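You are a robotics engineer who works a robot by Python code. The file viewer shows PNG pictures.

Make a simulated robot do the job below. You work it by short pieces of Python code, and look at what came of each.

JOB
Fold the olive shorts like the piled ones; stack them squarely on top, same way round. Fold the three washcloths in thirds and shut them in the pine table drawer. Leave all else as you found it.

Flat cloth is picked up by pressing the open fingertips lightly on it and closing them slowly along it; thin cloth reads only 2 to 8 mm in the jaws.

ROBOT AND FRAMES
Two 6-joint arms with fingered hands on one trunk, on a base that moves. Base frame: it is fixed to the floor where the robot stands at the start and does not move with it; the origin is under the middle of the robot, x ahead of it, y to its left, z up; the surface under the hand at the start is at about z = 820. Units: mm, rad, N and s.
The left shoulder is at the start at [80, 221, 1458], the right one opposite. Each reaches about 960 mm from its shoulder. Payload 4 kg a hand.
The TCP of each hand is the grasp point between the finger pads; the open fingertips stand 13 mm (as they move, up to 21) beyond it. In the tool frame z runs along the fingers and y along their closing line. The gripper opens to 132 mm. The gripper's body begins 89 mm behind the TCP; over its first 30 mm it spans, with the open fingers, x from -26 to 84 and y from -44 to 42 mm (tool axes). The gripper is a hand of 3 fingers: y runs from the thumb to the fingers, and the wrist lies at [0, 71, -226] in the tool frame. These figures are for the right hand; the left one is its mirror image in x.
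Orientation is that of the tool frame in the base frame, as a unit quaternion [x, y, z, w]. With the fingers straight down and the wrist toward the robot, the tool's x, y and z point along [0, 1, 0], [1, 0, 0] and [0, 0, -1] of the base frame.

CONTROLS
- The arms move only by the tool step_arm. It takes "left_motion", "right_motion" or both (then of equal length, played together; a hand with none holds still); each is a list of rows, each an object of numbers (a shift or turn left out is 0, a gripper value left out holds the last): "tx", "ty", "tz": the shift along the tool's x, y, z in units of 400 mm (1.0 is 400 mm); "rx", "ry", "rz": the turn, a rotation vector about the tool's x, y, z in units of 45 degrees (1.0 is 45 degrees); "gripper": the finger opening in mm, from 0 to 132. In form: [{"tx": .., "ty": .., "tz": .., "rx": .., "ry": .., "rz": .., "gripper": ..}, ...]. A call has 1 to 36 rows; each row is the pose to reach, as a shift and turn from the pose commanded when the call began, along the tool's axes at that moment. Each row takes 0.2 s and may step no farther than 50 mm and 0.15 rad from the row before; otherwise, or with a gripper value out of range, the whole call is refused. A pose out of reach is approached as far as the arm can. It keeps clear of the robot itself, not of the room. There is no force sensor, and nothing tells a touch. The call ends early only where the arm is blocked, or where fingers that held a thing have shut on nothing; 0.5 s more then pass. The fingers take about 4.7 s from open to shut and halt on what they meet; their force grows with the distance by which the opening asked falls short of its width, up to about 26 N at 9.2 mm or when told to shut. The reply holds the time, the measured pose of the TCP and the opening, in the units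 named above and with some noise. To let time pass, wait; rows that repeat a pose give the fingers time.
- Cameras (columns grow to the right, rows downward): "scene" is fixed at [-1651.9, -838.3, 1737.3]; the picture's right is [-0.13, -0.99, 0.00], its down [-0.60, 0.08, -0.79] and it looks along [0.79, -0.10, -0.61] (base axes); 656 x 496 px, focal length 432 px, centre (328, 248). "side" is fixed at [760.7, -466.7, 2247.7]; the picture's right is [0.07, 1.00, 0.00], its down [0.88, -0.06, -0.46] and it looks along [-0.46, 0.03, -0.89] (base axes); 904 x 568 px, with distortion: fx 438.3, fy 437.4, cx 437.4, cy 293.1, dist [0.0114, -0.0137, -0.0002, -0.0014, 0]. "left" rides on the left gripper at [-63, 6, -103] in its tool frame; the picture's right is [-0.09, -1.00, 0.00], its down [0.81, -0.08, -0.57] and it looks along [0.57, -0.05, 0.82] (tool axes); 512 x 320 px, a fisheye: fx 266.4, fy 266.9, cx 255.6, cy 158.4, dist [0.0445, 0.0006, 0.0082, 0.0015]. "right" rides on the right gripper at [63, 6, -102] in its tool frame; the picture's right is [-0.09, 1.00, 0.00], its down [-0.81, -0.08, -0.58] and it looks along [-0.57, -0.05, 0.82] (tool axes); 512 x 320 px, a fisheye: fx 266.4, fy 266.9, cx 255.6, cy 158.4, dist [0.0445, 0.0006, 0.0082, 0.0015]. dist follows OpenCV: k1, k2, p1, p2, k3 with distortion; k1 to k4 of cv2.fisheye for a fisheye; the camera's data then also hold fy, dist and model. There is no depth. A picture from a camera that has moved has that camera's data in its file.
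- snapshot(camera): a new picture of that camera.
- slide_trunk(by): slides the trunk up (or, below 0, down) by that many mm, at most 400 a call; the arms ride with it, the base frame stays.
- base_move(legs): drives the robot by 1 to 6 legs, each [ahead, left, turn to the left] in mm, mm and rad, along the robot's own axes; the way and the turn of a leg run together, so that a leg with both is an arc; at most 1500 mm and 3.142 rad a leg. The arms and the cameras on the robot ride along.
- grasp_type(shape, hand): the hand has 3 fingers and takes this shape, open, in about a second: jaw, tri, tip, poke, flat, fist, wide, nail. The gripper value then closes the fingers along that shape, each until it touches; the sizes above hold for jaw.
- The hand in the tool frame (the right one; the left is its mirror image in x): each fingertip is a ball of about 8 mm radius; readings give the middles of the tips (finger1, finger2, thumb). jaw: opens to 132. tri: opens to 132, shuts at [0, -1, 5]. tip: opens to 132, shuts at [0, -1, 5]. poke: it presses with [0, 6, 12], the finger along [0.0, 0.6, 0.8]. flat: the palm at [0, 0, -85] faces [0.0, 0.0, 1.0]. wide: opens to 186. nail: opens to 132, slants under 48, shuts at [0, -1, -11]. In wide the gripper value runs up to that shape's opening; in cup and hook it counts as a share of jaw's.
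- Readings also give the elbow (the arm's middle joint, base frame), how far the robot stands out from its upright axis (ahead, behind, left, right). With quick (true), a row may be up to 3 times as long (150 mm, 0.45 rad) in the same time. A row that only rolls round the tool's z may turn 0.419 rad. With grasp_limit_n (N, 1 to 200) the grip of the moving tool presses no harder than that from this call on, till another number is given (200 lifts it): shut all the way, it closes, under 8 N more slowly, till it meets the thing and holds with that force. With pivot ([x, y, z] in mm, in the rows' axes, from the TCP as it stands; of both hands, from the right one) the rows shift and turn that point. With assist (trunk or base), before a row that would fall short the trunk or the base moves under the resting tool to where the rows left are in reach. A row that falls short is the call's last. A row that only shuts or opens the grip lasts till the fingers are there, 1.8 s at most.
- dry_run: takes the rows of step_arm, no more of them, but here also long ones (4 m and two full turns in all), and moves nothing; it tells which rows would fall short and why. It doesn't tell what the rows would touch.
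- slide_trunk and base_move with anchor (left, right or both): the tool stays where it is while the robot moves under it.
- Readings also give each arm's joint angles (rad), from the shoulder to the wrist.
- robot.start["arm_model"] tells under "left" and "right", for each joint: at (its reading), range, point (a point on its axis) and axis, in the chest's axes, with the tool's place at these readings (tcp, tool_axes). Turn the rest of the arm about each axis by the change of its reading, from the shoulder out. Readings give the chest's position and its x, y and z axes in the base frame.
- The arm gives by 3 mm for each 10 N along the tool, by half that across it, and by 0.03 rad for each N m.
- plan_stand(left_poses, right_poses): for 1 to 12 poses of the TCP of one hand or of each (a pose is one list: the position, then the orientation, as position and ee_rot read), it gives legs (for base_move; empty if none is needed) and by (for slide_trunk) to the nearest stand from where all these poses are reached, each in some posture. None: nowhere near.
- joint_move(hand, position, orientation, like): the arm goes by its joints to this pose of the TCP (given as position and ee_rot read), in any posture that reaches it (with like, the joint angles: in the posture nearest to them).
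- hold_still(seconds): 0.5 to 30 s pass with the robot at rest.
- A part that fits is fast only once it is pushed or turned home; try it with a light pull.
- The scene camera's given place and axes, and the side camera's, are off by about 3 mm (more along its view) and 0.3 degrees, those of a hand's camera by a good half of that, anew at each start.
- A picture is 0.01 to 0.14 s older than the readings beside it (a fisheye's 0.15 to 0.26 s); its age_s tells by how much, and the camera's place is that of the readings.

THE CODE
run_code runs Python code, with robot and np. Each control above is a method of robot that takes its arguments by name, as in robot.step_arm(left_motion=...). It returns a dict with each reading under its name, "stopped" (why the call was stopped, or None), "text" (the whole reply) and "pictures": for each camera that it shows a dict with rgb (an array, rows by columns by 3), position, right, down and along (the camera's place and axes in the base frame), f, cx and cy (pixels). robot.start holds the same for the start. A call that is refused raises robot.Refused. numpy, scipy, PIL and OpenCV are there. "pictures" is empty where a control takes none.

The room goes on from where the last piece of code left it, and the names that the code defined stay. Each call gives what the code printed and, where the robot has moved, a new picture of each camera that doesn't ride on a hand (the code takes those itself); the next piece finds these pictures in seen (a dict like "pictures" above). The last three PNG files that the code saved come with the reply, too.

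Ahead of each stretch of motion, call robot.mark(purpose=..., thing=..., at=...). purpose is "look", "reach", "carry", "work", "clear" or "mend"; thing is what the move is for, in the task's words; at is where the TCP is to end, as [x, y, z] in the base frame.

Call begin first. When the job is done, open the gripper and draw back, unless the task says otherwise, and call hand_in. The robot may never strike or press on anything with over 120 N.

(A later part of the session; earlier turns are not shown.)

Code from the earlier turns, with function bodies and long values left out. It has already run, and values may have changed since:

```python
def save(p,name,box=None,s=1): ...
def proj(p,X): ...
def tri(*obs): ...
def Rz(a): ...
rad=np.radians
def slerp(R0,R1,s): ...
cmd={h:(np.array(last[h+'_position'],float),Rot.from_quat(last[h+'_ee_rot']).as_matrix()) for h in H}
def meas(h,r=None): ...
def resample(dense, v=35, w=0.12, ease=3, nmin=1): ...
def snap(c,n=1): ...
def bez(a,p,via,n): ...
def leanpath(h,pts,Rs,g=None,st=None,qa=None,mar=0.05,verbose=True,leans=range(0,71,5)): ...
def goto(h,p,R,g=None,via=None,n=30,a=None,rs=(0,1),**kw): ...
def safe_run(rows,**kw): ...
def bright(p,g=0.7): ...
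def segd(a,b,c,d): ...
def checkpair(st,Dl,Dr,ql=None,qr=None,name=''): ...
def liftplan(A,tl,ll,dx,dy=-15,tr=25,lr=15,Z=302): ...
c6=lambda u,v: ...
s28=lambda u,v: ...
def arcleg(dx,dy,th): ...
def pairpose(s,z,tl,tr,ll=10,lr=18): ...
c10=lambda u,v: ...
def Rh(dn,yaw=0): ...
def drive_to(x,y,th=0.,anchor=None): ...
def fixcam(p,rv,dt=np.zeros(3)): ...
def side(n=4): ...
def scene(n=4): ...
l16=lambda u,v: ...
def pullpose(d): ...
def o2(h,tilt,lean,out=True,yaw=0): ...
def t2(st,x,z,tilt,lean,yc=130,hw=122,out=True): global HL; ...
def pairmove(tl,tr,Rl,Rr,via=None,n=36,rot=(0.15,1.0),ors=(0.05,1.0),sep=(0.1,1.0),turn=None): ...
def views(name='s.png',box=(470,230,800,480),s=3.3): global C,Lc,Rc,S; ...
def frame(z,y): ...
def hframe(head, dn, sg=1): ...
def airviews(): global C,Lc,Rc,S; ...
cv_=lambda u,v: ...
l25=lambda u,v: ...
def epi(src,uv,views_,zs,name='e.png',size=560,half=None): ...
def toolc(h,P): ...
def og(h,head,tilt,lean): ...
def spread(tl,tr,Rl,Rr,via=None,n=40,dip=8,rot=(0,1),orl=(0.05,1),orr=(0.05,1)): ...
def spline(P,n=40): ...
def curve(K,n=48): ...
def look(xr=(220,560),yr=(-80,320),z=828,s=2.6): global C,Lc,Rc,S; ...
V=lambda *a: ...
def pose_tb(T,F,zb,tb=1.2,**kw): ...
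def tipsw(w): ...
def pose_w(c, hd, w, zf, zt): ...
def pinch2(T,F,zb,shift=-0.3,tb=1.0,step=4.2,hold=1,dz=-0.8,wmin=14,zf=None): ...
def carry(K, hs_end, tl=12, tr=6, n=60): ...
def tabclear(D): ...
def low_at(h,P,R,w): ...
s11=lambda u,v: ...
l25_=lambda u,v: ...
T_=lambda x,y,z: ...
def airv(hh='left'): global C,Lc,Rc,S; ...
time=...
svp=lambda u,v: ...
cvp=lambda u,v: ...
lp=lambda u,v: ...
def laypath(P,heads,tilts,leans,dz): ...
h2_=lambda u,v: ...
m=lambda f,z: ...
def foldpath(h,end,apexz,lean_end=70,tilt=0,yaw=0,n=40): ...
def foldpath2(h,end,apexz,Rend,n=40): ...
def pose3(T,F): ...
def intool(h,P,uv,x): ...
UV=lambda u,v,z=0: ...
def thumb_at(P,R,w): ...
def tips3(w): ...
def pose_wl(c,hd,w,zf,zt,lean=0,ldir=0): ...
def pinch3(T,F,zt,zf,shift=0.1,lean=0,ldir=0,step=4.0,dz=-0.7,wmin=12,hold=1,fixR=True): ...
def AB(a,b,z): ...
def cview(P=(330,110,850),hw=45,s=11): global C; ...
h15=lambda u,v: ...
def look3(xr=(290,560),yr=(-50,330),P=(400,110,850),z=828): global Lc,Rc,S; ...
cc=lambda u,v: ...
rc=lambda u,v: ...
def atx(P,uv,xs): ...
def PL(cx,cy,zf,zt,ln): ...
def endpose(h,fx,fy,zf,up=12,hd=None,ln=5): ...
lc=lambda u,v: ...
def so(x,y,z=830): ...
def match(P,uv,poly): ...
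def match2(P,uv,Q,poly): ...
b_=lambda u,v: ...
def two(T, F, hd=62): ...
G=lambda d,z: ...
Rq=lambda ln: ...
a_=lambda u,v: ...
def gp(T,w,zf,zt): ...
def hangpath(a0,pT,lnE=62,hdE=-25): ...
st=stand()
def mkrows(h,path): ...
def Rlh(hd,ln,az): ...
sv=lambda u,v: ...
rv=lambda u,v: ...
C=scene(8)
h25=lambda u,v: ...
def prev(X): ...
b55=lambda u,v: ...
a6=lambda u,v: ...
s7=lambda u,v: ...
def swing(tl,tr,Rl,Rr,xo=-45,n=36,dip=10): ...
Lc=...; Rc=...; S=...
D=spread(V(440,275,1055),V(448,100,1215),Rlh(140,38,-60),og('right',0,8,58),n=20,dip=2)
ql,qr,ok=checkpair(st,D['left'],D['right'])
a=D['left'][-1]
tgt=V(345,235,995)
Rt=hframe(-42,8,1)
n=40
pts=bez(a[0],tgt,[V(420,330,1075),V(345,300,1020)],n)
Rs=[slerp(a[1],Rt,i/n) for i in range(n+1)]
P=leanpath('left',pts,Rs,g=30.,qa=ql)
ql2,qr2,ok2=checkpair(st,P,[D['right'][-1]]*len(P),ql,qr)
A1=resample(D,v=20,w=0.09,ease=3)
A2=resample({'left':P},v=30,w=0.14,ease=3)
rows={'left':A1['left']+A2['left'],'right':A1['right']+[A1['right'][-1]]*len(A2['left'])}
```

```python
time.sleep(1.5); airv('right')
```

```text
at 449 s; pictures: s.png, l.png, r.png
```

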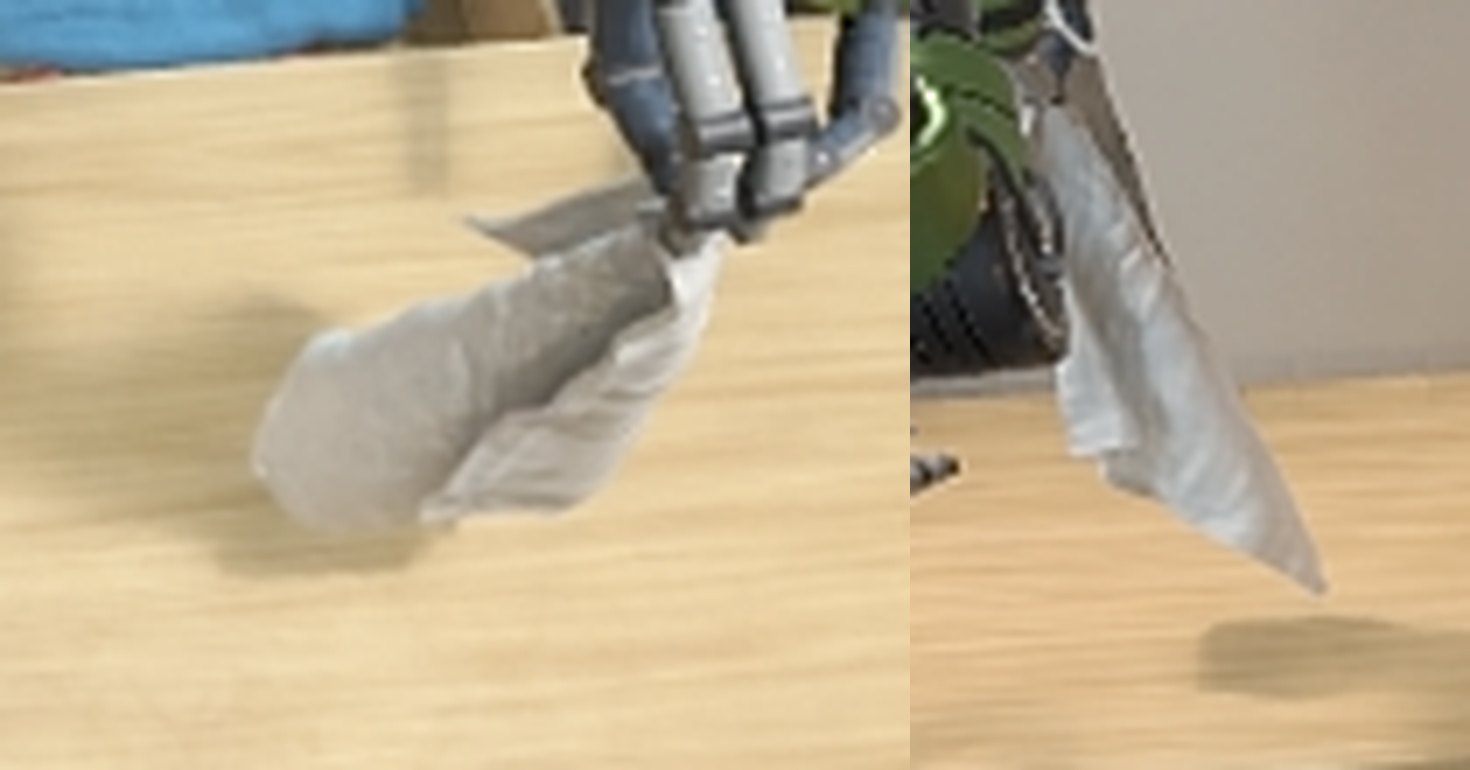

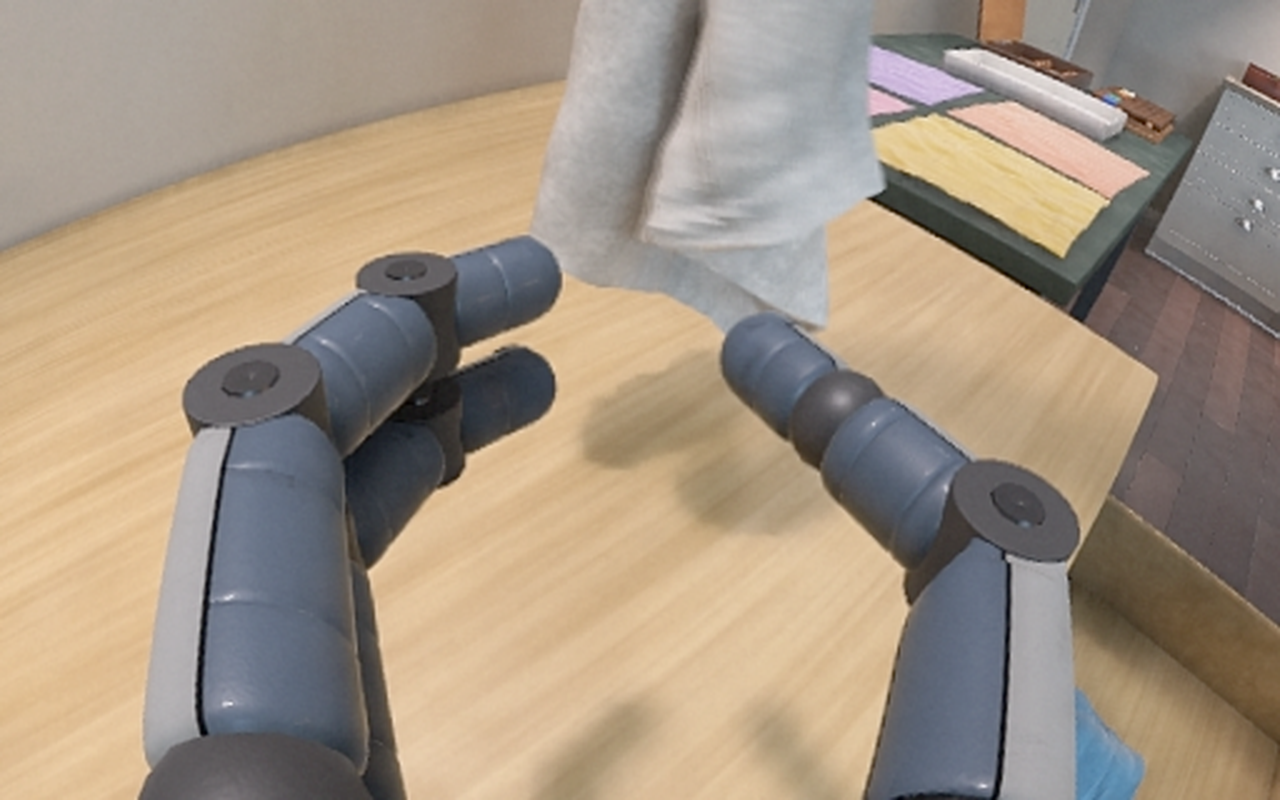

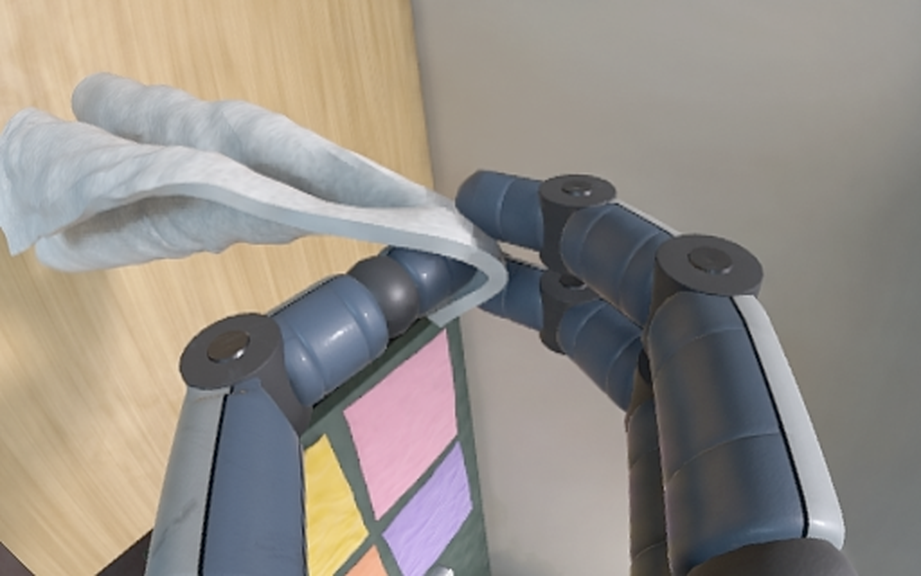

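```python
h18=lambda u,v:(u/1.8-.22,v/1.8-.22)
gr=meas('right')[0]
for nm,obs in (('g1',((S,s7(466,218)),(Lc,h25(886,188)),(Rc,h18(14,255)))),('g1b',((S,s7(466,218)),(Lc,h25(886,188)))),('fold',((Lc,h25(640,240)),(Rc,h18(15,112)))),('far',((S,s7(420,522)),(C,(airviews.cb[0]+(1135-910)/7,airviews.cb[1]+490/7))))):
    X,e=tri(*obs); print(nm,X.round(1),np.round(e,1),np.linalg.norm(X-gr).round())
Lc2=snap('left',4); print(np.abs(Lc2['rgb'].astype(int)-Lc['rgb'])[0:130,200:370].mean())
save(bright(Lc2,.9),'l.png',(200,0,380,140),6)
```

```text
g1 [372.4 111.1 997.1] [10.5  6.2  9.8] 233.0
g1b [369.7 120.9 994.9] [4.9 4.9] 236.0
fold [405.  173.9 970.1] [5.9 5.9] 261.0
far [471.3 139.8 906.9] [31.4 31.4] 314.0
11.536410256410257
at 452 s; pictures: l.png
```

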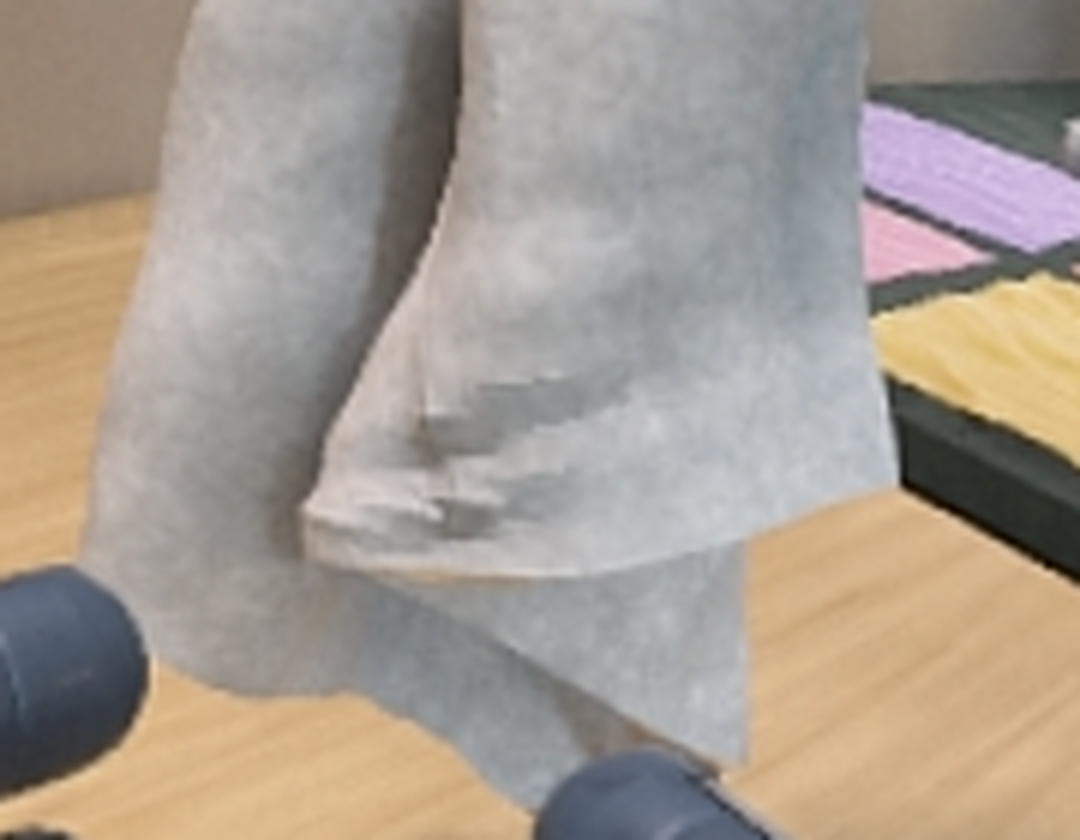

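```python
for yaw,hd in ((0,40),(0,30),(-20,25),(-30,15),(-40,5)):
    c=gr+Rz(rad(yaw))@(V(370,118,995)-gr); R=hframe(hd,6,1); tg=c+V(0,0,16)+R[:,2]*12; pre=tg-R[:,2]*70
    n=30; pts=list(bez(cmd['left'][0],pre,[V(300,215,1000),pre-R[:,2]*30+V(0,30,0)],n))
    Dl=[(pts[i],slerp(cmd['left'][1],R,i/n),None) for i in range(n+1)]+[(pre+(tg-pre)*s,R,None) for s in (.3,.6,1)]
    Dr=[(cmd['right'][0],Rz(rad(yaw*min(1,i/n)))@cmd['right'][1],None) for i in range(len(Dl))]
    ql,qr,ok=checkpair(st,Dl,Dr); print(yaw,hd,c.round(),ql,qr,ok)
```

```text
errL 2.672 errR 0.000 marL [0.02 0.89 0.52 0.   0.37 0.84] marR [1.65 1.36 0.54 2.82 0.1  2.87] dist 188
0 40 [370. 118. 995.] [-1.42  0.02  0.56  2.86 -1.41 -2.08] [-0.22  0.2   2.02  0.04 -1.91  0.13] False
 errL 2.244 errR 0.000 marL [0.28 0.89 0.54 0.   0.56 0.84] marR [1.65 1.36 0.54 2.82 0.1  2.87] dist 186
0 30 [370. 118. 995.] [-1.25  0.09  0.57  2.86 -1.2  -2.12] [-0.22  0.2   2.02  0.04 -1.91  0.13] False
 errL 1.987 errR 0.000 marL [0.45 0.88 0.63 0.   0.56 0.84] marR [1.52 1.36 0.54 2.75 0.1  2.47] dist 188
-20 25 [381. 143. 995.] [-1.09  0.08  0.67  2.86 -1.02 -2.13] [-0.35  0.24  1.98 -0.12 -1.91  0.53] False
 errL 1.560 errR 0.000 marL [0.7  0.88 0.83 0.   0.56 0.84] marR [1.47 1.36 0.54 2.68 0.09 2.28] dist 203
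-30 15 [389. 154. 995.] [-0.88  0.07  0.86  2.86 -0.69 -2.08] [-0.4   0.27  1.93 -0.19 -1.92  0.72] False
 errL 0.993 errR 0.000 marL [0.98 0.88 1.1  0.   0.56 0.99] marR [1.43 1.36 0.54 2.62 0.07 2.09] dist 190
-40 5 [400. 163. 995.] [-0.65  0.03  1.13  2.86 -0.33 -1.6 ] [-0.44  0.32  1.86 -0.25 -1.94  0.91] False
at 452 s; pictures: none, as the robot has not moved
```

```python
for yaw,hd,dn,sh in ((-55,-15,6,0),(-65,-20,6,0),(-65,-12,6,0),(-75,-25,6,0),(-55,-10,20,0),(-65,-15,6,40),(-55,-10,6,60),(-45,0,25,0),(-45,0,35,0)):
    c=gr+Rz(rad(yaw))@(V(370,118,995)-gr)+V(0,sh,0); R=hframe(hd,dn,1); tg=c+V(0,0,16)+R[:,2]*12; pre=tg-R[:,2]*70
    n=30; pts=list(bez(cmd['left'][0],pre,None,n))
    Dl=[(pts[i],slerp(cmd['left'][1],R,i/n),None) for i in range(n+1)]+[(pre+(tg-pre)*s,R,None) for s in (.3,.6,1)]
    Dr=[(cmd['right'][0]+V(0,sh*min(1,i/n),0),Rz(rad(yaw*min(1,i/n)))@cmd['right'][1],None) for i in range(len(Dl))]
    ql,qr,ok=checkpair(st,Dl,Dr); print(yaw,hd,dn,sh,c.round(),ql,qr,ok)
```

```text
errL 0.001 errR 0.001 marL [1.48 0.99 1.1  0.88 0.56 2.52] marR [1.39 1.36 0.54 2.55 0.04 1.82] dist 218
-55 -15 6 0 [418. 173. 995.] [-0.36  0.04  1.14  1.98 -0.66 -0.49] [-0.48  0.4   1.73 -0.31 -1.96  1.18] True
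 errL 0.000 errR 0.001 marL [1.58 1.03 1.04 0.99 0.56 2.58] marR [1.37 1.36 0.54 2.52 0.03 1.64] dist 218
-65 -20 6 0 [431. 177. 995.] [-0.29  0.09  1.07  1.87 -0.8  -0.42] [-0.49  0.46  1.63 -0.34 -1.98  1.36] True
 errL 0.001 errR 0.001 marL [1.46 1.01 1.07 0.82 0.56 2.47] marR [1.37 1.36 0.54 2.52 0.03 1.64] dist 219
-65 -12 6 0 [431. 177. 995.] [-0.37  0.06  1.11  2.04 -0.61 -0.53] [-0.49  0.46  1.63 -0.34 -1.98  1.36] True
 errL 0.000 errR 0.001 marL [1.64 1.09 0.95 1.06 0.56 2.6 ] marR [1.37 1.36 0.54 2.51 0.02 1.46] dist 218
-75 -25 6 0 [445. 179. 995.] [-0.23  0.16  0.99  1.8  -0.93 -0.4 ] [-0.5   0.53  1.51 -0.36 -1.99  1.54] True
 errL 0.001 errR 0.001 marL [1.41 0.95 0.96 1.31 0.56 2.56] marR [1.39 1.36 0.54 2.55 0.04 1.82] dist 217
-55 -10 20 0 [418. 173. 995.] [-0.41 -0.    1.34  1.43 -0.48  0.25] [-0.48  0.4   1.73 -0.31 -1.96  1.18] True
 errL 0.000 errR 0.001 marL [1.64 0.99 1.1  0.98 0.56 2.58] marR [1.31 1.36 0.54 2.52 0.04 1.57] dist 218
-65 -15 6 40 [431. 217. 995.] [-0.23  0.04  1.14  1.88 -0.77 -0.42] [-0.56  0.51  1.54 -0.34 -1.97  1.43] True
 errL 0.001 errR 0.001 marL [1.6  0.93 1.14 0.91 0.56 2.54] marR [1.28 1.36 0.54 2.54 0.06 1.71] dist 218
-55 -10 6 60 [418. 233. 995.] [-0.25 -0.03  1.21  1.95 -0.67 -0.46] [-0.58  0.47  1.61 -0.33 -1.95  1.29] True
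 errL 0.001 errR 0.000 marL [1.23 0.93 0.9  1.31 0.56 1.55] marR [1.41 1.36 0.54 2.59 0.06 2.  ] dist 210
-45 0 25 0 [405. 167. 995.] [-0.53 -0.02  1.41  0.89 -0.26  0.92] [-0.46  0.34  1.82 -0.27 -1.95  1.  ] True
 errL 0.000 errR 0.000 marL [1.27 0.94 0.81 1.34 0.56 1.41] marR [1.41 1.36 0.54 2.59 0.06 2.  ] dist 182
-45 0 35 0 [405. 167. 995.] [-0.51  0.01  1.48  0.6  -0.47  1.32] [-0.46  0.34  1.82 -0.27 -1.95  1.  ] True
at 452 s; pictures: none, as the robot has not moved
```

```python
n=20; ss=[(1-np.cos(np.pi*i/n))/2 for i in range(1,n+1)]
Rt=hframe(-15,6,1); tp=V(358,237,1012)
rows={'left':[(cmd['left'][0]+(tp-cmd['left'][0])*s,slerp(cmd['left'][1],Rt,s),None) for s in ss],
      'right':[(cmd['right'][0]+V(0,35*s,0),Rz(rad(-65*s))@og('right',0,8,58+2*s),None) for s in ss]}
ql,qr,ok=checkpair(st,rows['left'],rows['right']); print(ql,qr,ok)
if ok:
    robot.mark(purpose='reach',thing='grey washcloth',at=[443.,210.,1010.])
    safe_run(rows); time.sleep(1.5); airv('right')
```

```text
errL 0.001 errR 0.001 marL [1.64 0.95 1.16 1.   0.57 2.6 ] marR [1.31 1.36 0.54 2.48 0.05 1.58] dist 244
[-0.22 -0.2   1.39  1.86 -0.77 -0.4 ] [-0.56  0.5   1.54 -0.38 -1.96  1.42] True
t 456.2 stopped: None stand [-184.4  203.    -0.  1575. ]
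  left [ 359.6  236.9 1011.1] dev [ 1.6 -0.1 -0.9] ang 0.009 w 30.0 q [-0.22 -0.18  1.38  1.85 -0.77 -0.39] tips [[-12.1, 22.9, 5.1], [12.3, 23.1, 4.6], [0.7, -23.4, 4.4]]
  right [ 447.5  135.3 1216.8] dev [-0.5  0.3  1.8] ang 0.003 w 5.9 q [-0.56  0.51  1.55 -0.38 -1.95  1.42] tips [[11.9, 5.9, 3.3], [-12.4, 7.8, 4.5], [-0.3, -4.6, -0.2]]
at 458 s; pictures: scene, side, s.png, l.png, r.png
```

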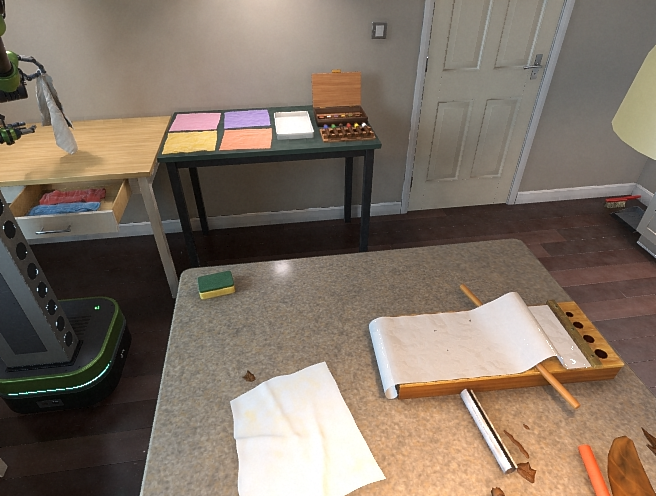

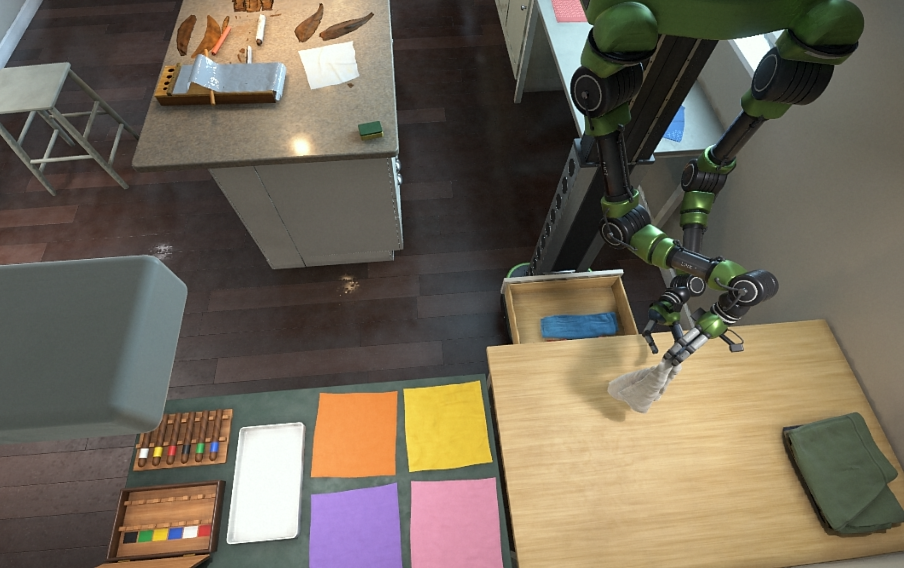

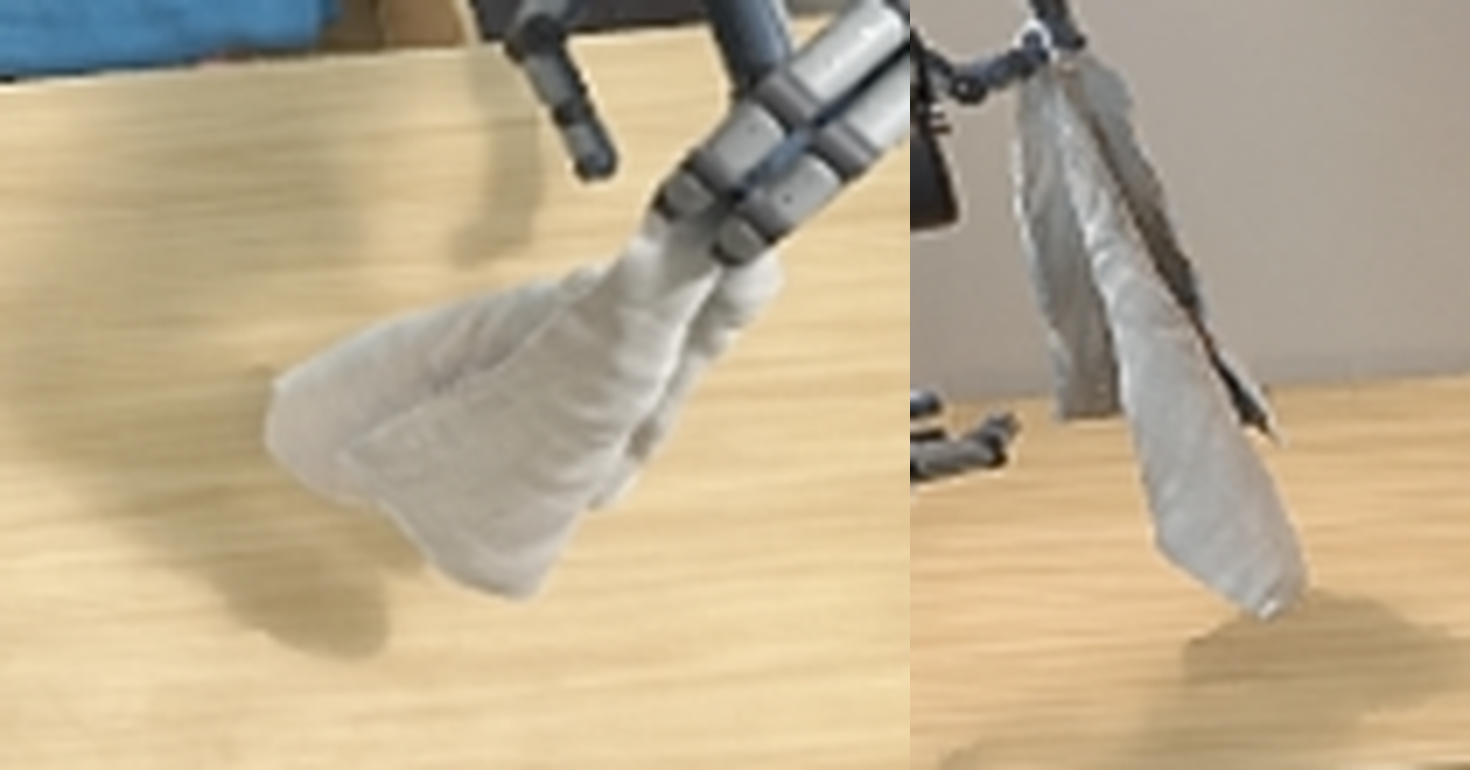

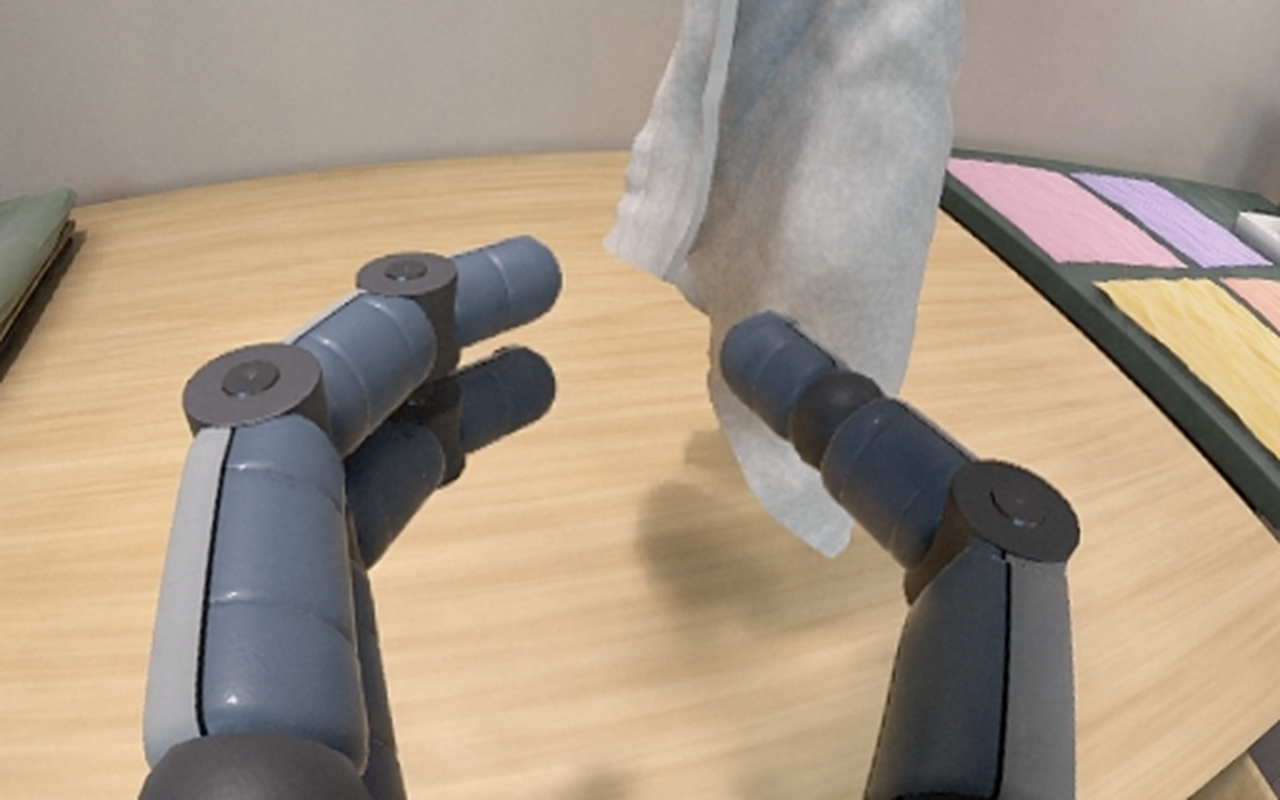

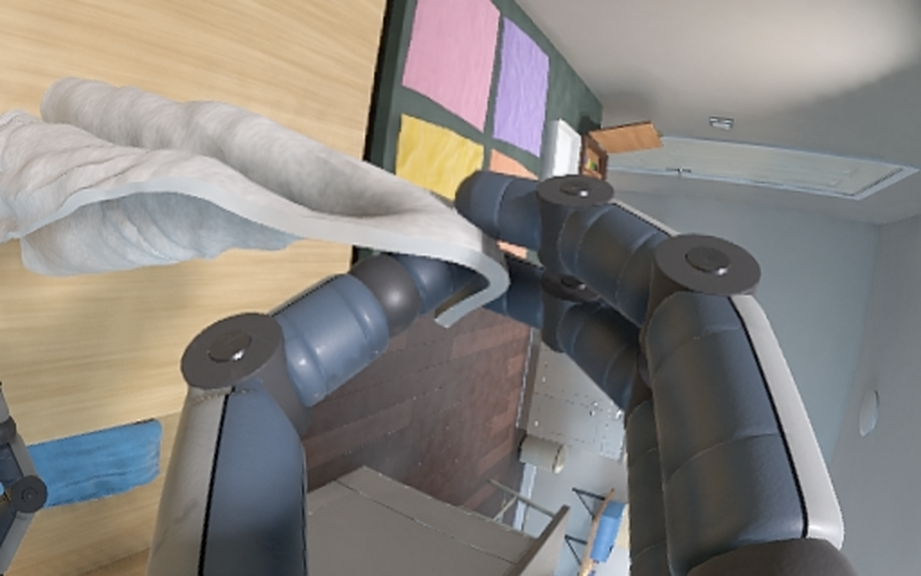

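```python
time.sleep(1.0)
Ls=[snap('left') for i in range(6)]
print([round(float(np.abs(Ls[i]['rgb'].astype(int)-Ls[0]['rgb'])[20:130,230:300].mean()),1) for i in range(6)])
Lc=snap('left',6); C=scene(8); S=side(6)
save(bright(Lc,.85),'l.png',(220,0,330,140),7)
q=proj(C,[V(431,205,1000)])[0]; cb=(int(q[0])-20,int(q[1])-25); save(bright(C,.85),'c.png',(cb[0],cb[1],cb[0]+45,cb[1]+45),18)
q=proj(S,[V(431,205,1000)])[0]; sb=(int(q[0])-30,int(q[1])-20); save(bright(S,.85),'s.png',(sb[0],sb[1],sb[0]+60,sb[1]+50),15)
print(cb,sb,proj(C,[V(431,205,1000)]),q)
```

```text
[0.0, 2.7, 9.6, 9.5, 10.2, 3.6]
(23, 97) (627, 355) [[ 43.36 122.62]] [657.59 375.64]
at 458 s; pictures: l.png, c.png, s.png
```

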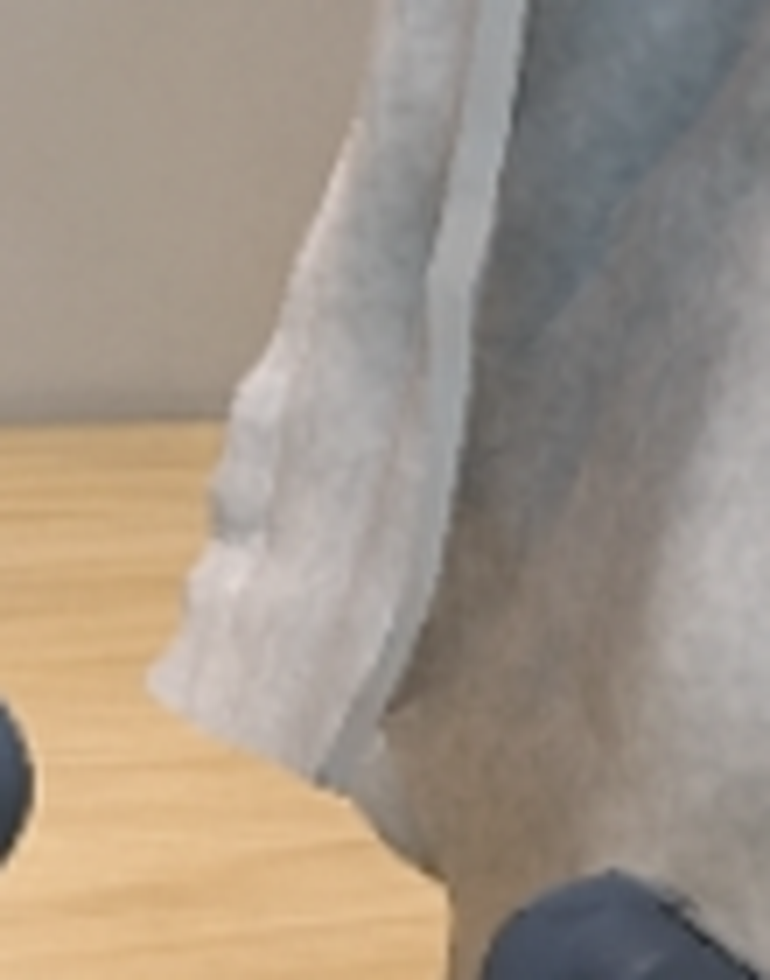

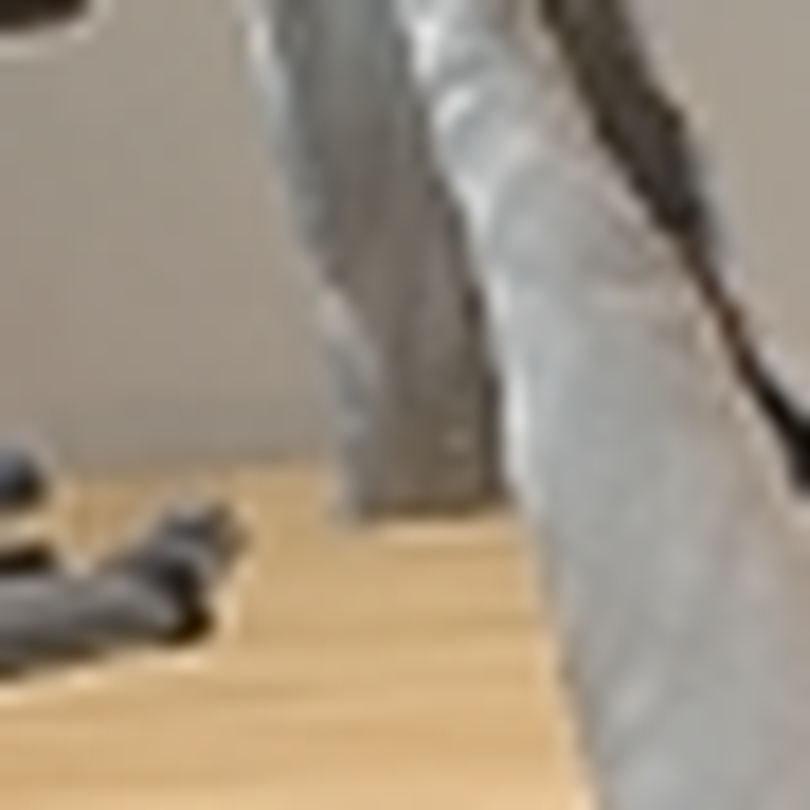

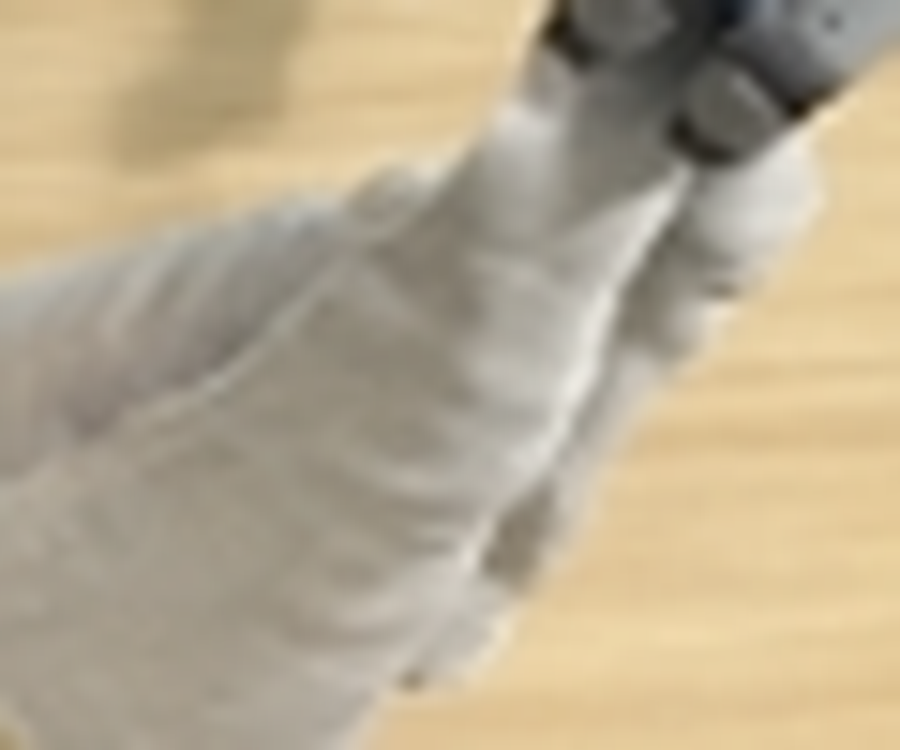

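```python
l7=lambda u,v:(220+u/7-.43,v/7-.43); c18=lambda u,v:(cb[0]+u/18-.47,cb[1]+v/18-.47); s15=lambda u,v:(sb[0]+u/15-.47,sb[1]+v/15-.47)
p,R=meas('left'); gr=meas('right')[0]
for nm,obs in (('g1',((Lc,l7(332,786)),(C,c18(342,522)))),('fold',((Lc,l7(148,692)),(S,s15(405,688)))),('hem',((Lc,l7(452,280)),(C,c18(325,300))))):
    X,e=tri(*obs); print(nm,X.round(1),np.round(e,1),np.linalg.norm(X-gr).round(),'tool',(R.T@(X-p)).round(1))
print(proj(C,[p+R@V(0.7,-23.4,4.4)]), c18(215,535))
```

```text
g1 [418.4 212.  990.8] [0.7 0.7] 240.0 tool [13.  -8.8 65.2]
fold [494.5 204.3 953.5] [9. 9.] 276.0 tool [ 41.8   3.5 144.3]
hem [ 432.9  201.8 1040.1] [2.9 2.9] 189.0 tool [-37.8 -14.6  76.2]
[[ 34.09 126.68]] (34.474444444444444, 126.25222222222223)
at 458 s; pictures: none, as the robot has not moved
```

```python
Rt=hframe(-11,15,1); c=V(418.4,212,990.8); tg=c-Rt@V(16,1.5,-15)-V(1.5,0,-1); print(tg)
P=goto('left',tg,Rt,g=22.,via=[V(375,226,1014),tg-Rt[:,2]*35],n=24,rs=(0,.6))
ql,qr,ok=checkpair(st,P,[(cmd['right'][0],cmd['right'][1],None)]*len(P))
if ok:
    safe_run(resample({'left':P},v=15,w=0.06))
    time.sleep(.4); Lc=snap('left',6); save(bright(Lc,.8),'l.png',None,2.5)
```

```text
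[ 434.9   206.97 1003.37]
left lean 0 err 0.001 q [-0.3  -0.01  1.29  1.65 -0.59 -0.06] margins [1.56 0.96 1.14 1.04 1.28 2.67] OK
 errL 0.001 errR 0.000 marL [1.56 0.95 1.14 1.   1.23 2.6 ] marR [1.31 1.66 1.02 2.48 0.05 1.58] dist 222
t 460.1 stopped: None stand [-184.4  203.    -0.  1575. ]
  left [ 436.6  207.4 1002.9] dev [ 1.7   0.43 -0.47] ang 0.006 w 21.8 q [-0.3   0.01  1.26  1.66 -0.59 -0.08] tips [[-12.0, 18.9, 4.9], [11.8, 19.5, 4.6], [0.0, -20.3, 4.3]]
  right [ 447.5  135.1 1216.8] dev [-0.5  0.1  1.8] ang 0.005 w 5.9 q [-0.56  0.51  1.55 -0.39 -1.95  1.42] tips [[11.9, 5.9, 3.3], [-12.4, 7.8, 4.5], [-0.3, -4.6, -0.2]]
at 461 s; pictures: scene, side, l.png
```

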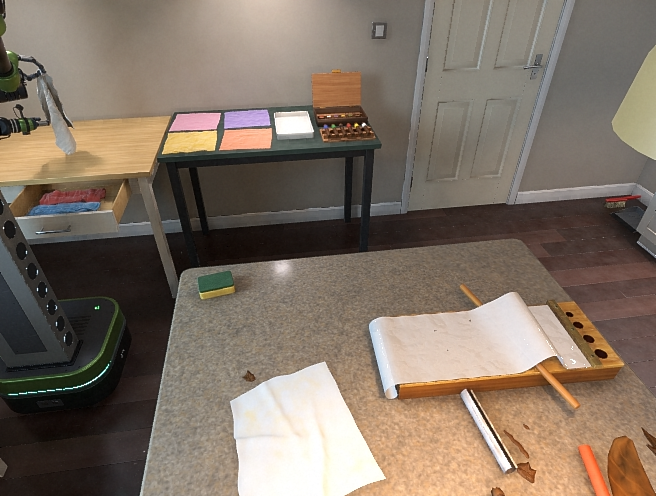

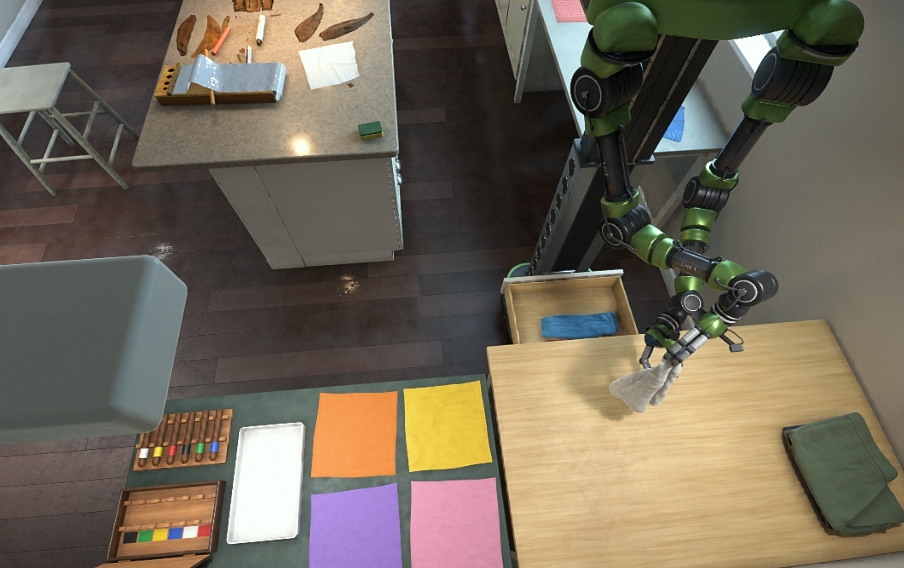

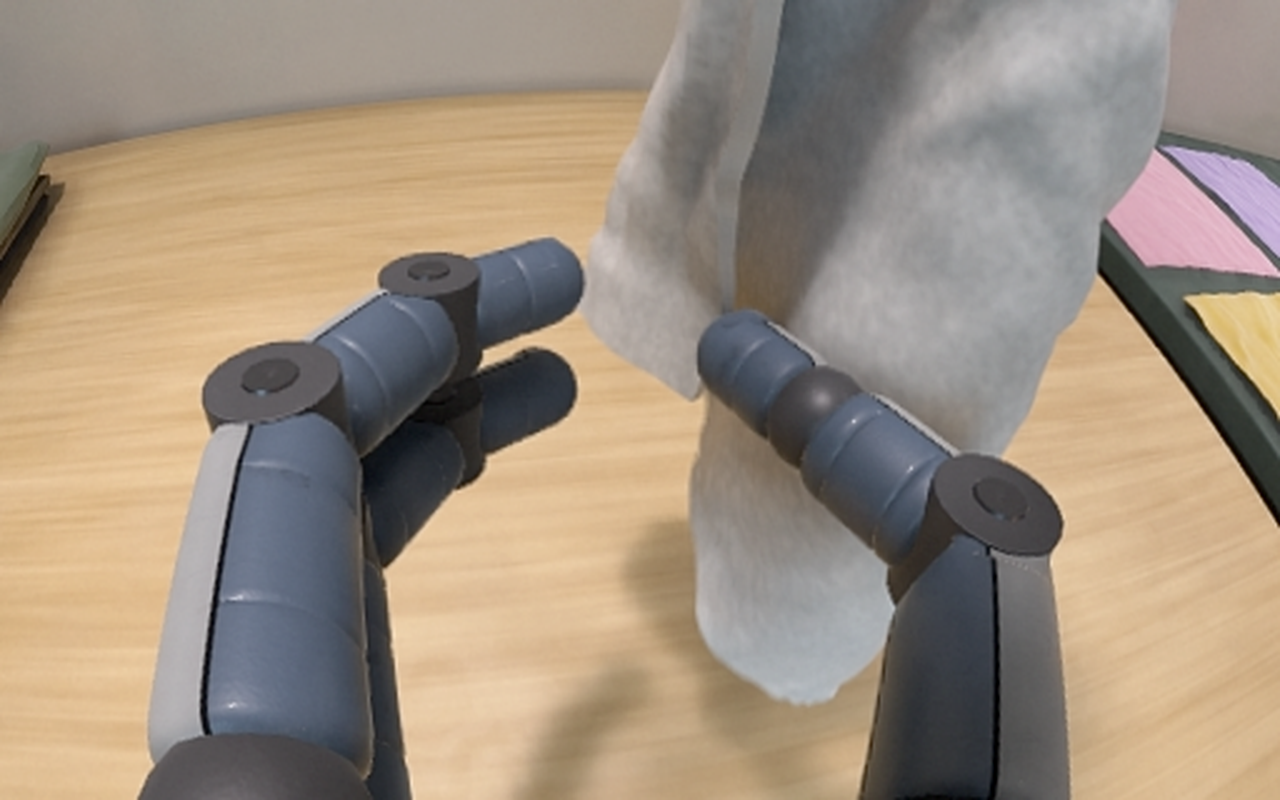

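```python
p2,R2m=meas('left'); A=R@R2m.T; Lp=dict(Lc); Lp['position']=p+A@(Lc['position']-p2)
for k in ('right','down','along'): Lp[k]=A@Lc[k]
time.sleep(.5); Lc=snap('left',6); C=scene(8)
for nm,a,b in (('corner',l7(325,784),h25(693,399)),('bend',l7(450,275),h25(727,180)),('fold',l7(148,692),h25(582,305))):
    X,e=tri((Lp,a),(Lc,b)); print(nm,X.round(1),np.round(e,1),'tool',(R2m.T@(X-p2)).round(1), np.linalg.norm(X-gr).round())
save(bright(Lc,.85),'l.png',(210,40,340,190),6); save(bright(C,.85),'c.png',(cb[0],cb[1],cb[0]+45,cb[1]+45),18)
```

```text
corner [459.9 192.  963.5] [5.2 5.2] tool [ 31.3 -10.9  35.1] 260.0
bend [ 450.3  193.7 1032.6] [0.7 0.7] tool [-33.  -10.6   7.8] 193.0
fold [509.  209.2 951. ] [0.1 0.1] tool [31.9 15.3 81.8] 283.0
at 464 s; pictures: l.png, c.png
```

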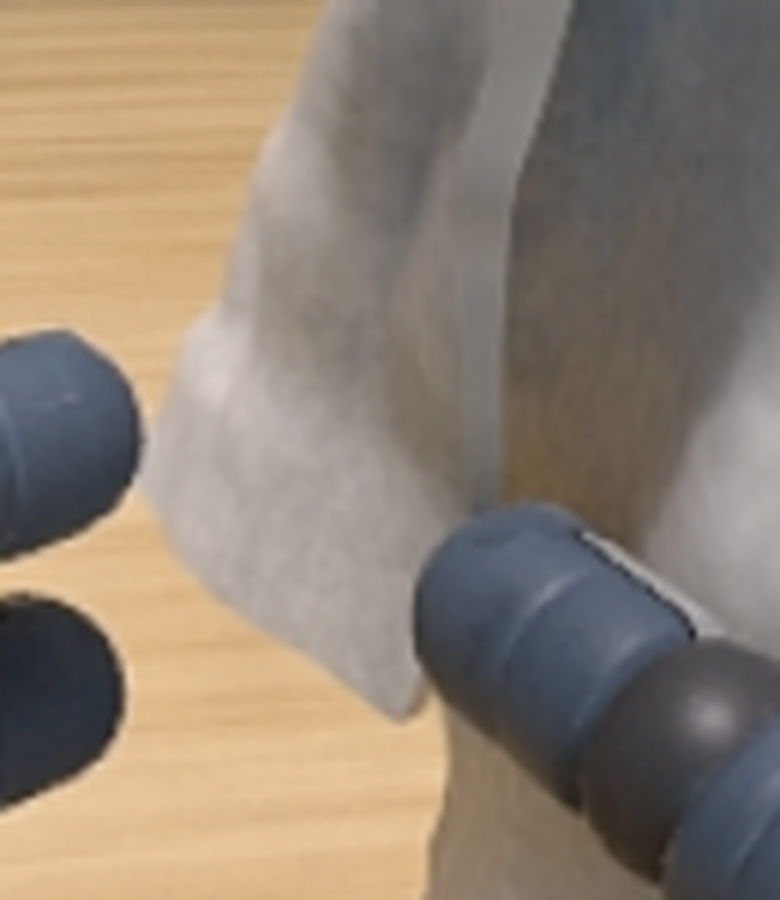

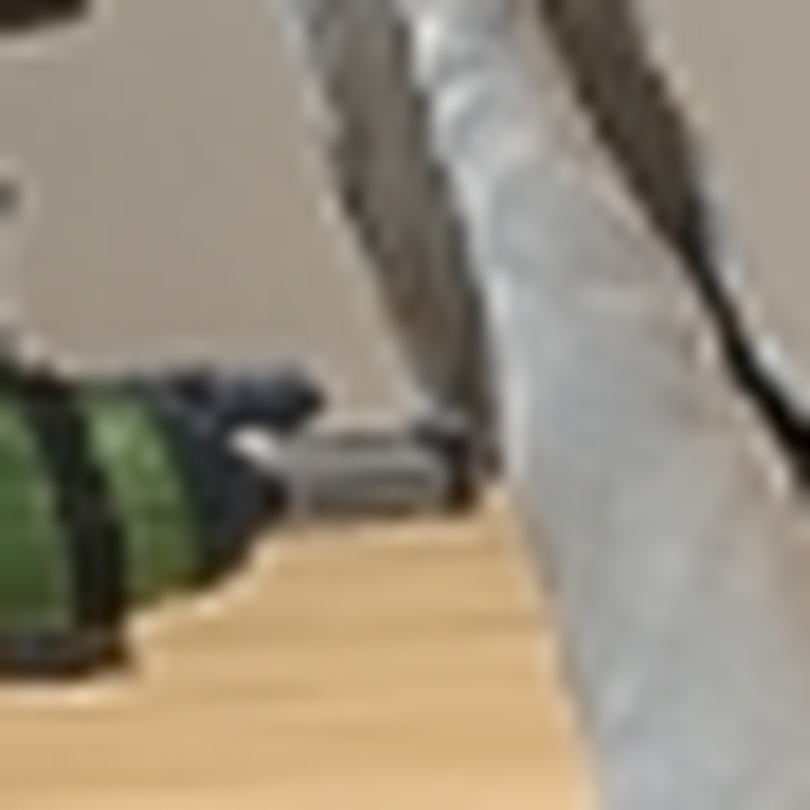

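```python
robot.mark(purpose='mend',thing='grey washcloth',at=[410.,203.,1008.])
pc,Rcm=cmd['left']
rows=[(pc+Rcm@V(*d),Rcm,30.) for d in ((0,0,-6),(1,-1,-16),(2,-4,-25),(2,-8,-29))]
safe_run({'left':rows}); time.sleep(1.5)
Lp=Lc; Lc=snap('left',6); C=scene(8)
save(bright(Lc,.85),'l.png',(210,40,340,190),6); save(bright(C,.85),'c.png',(cb[0],cb[1],cb[0]+45,cb[1]+45),18)
```

```text
t 465.7 stopped: None stand [-184.4  203.    -0.  1575. ]
  left [ 407.4  204.8 1008.1] dev [ 2.03  0.24 -0.85] ang 0.007 w 29.4 q [-0.34 -0.07  1.37  1.63 -0.56 -0.04] tips [[-12.1, 22.6, 5.1], [11.7, 22.3, 4.3], [0.0, -23.5, 3.4]]
  right [ 447.6  135.2 1216.8] dev [-0.4  0.2  1.8] ang 0.005 w 5.9 q [-0.56  0.51  1.55 -0.39 -1.95  1.42] tips [[11.9, 5.9, 3.3], [-12.4, 7.8, 4.5], [-0.3, -4.6, -0.2]]
at 468 s; pictures: scene, side, l.png, c.png
```

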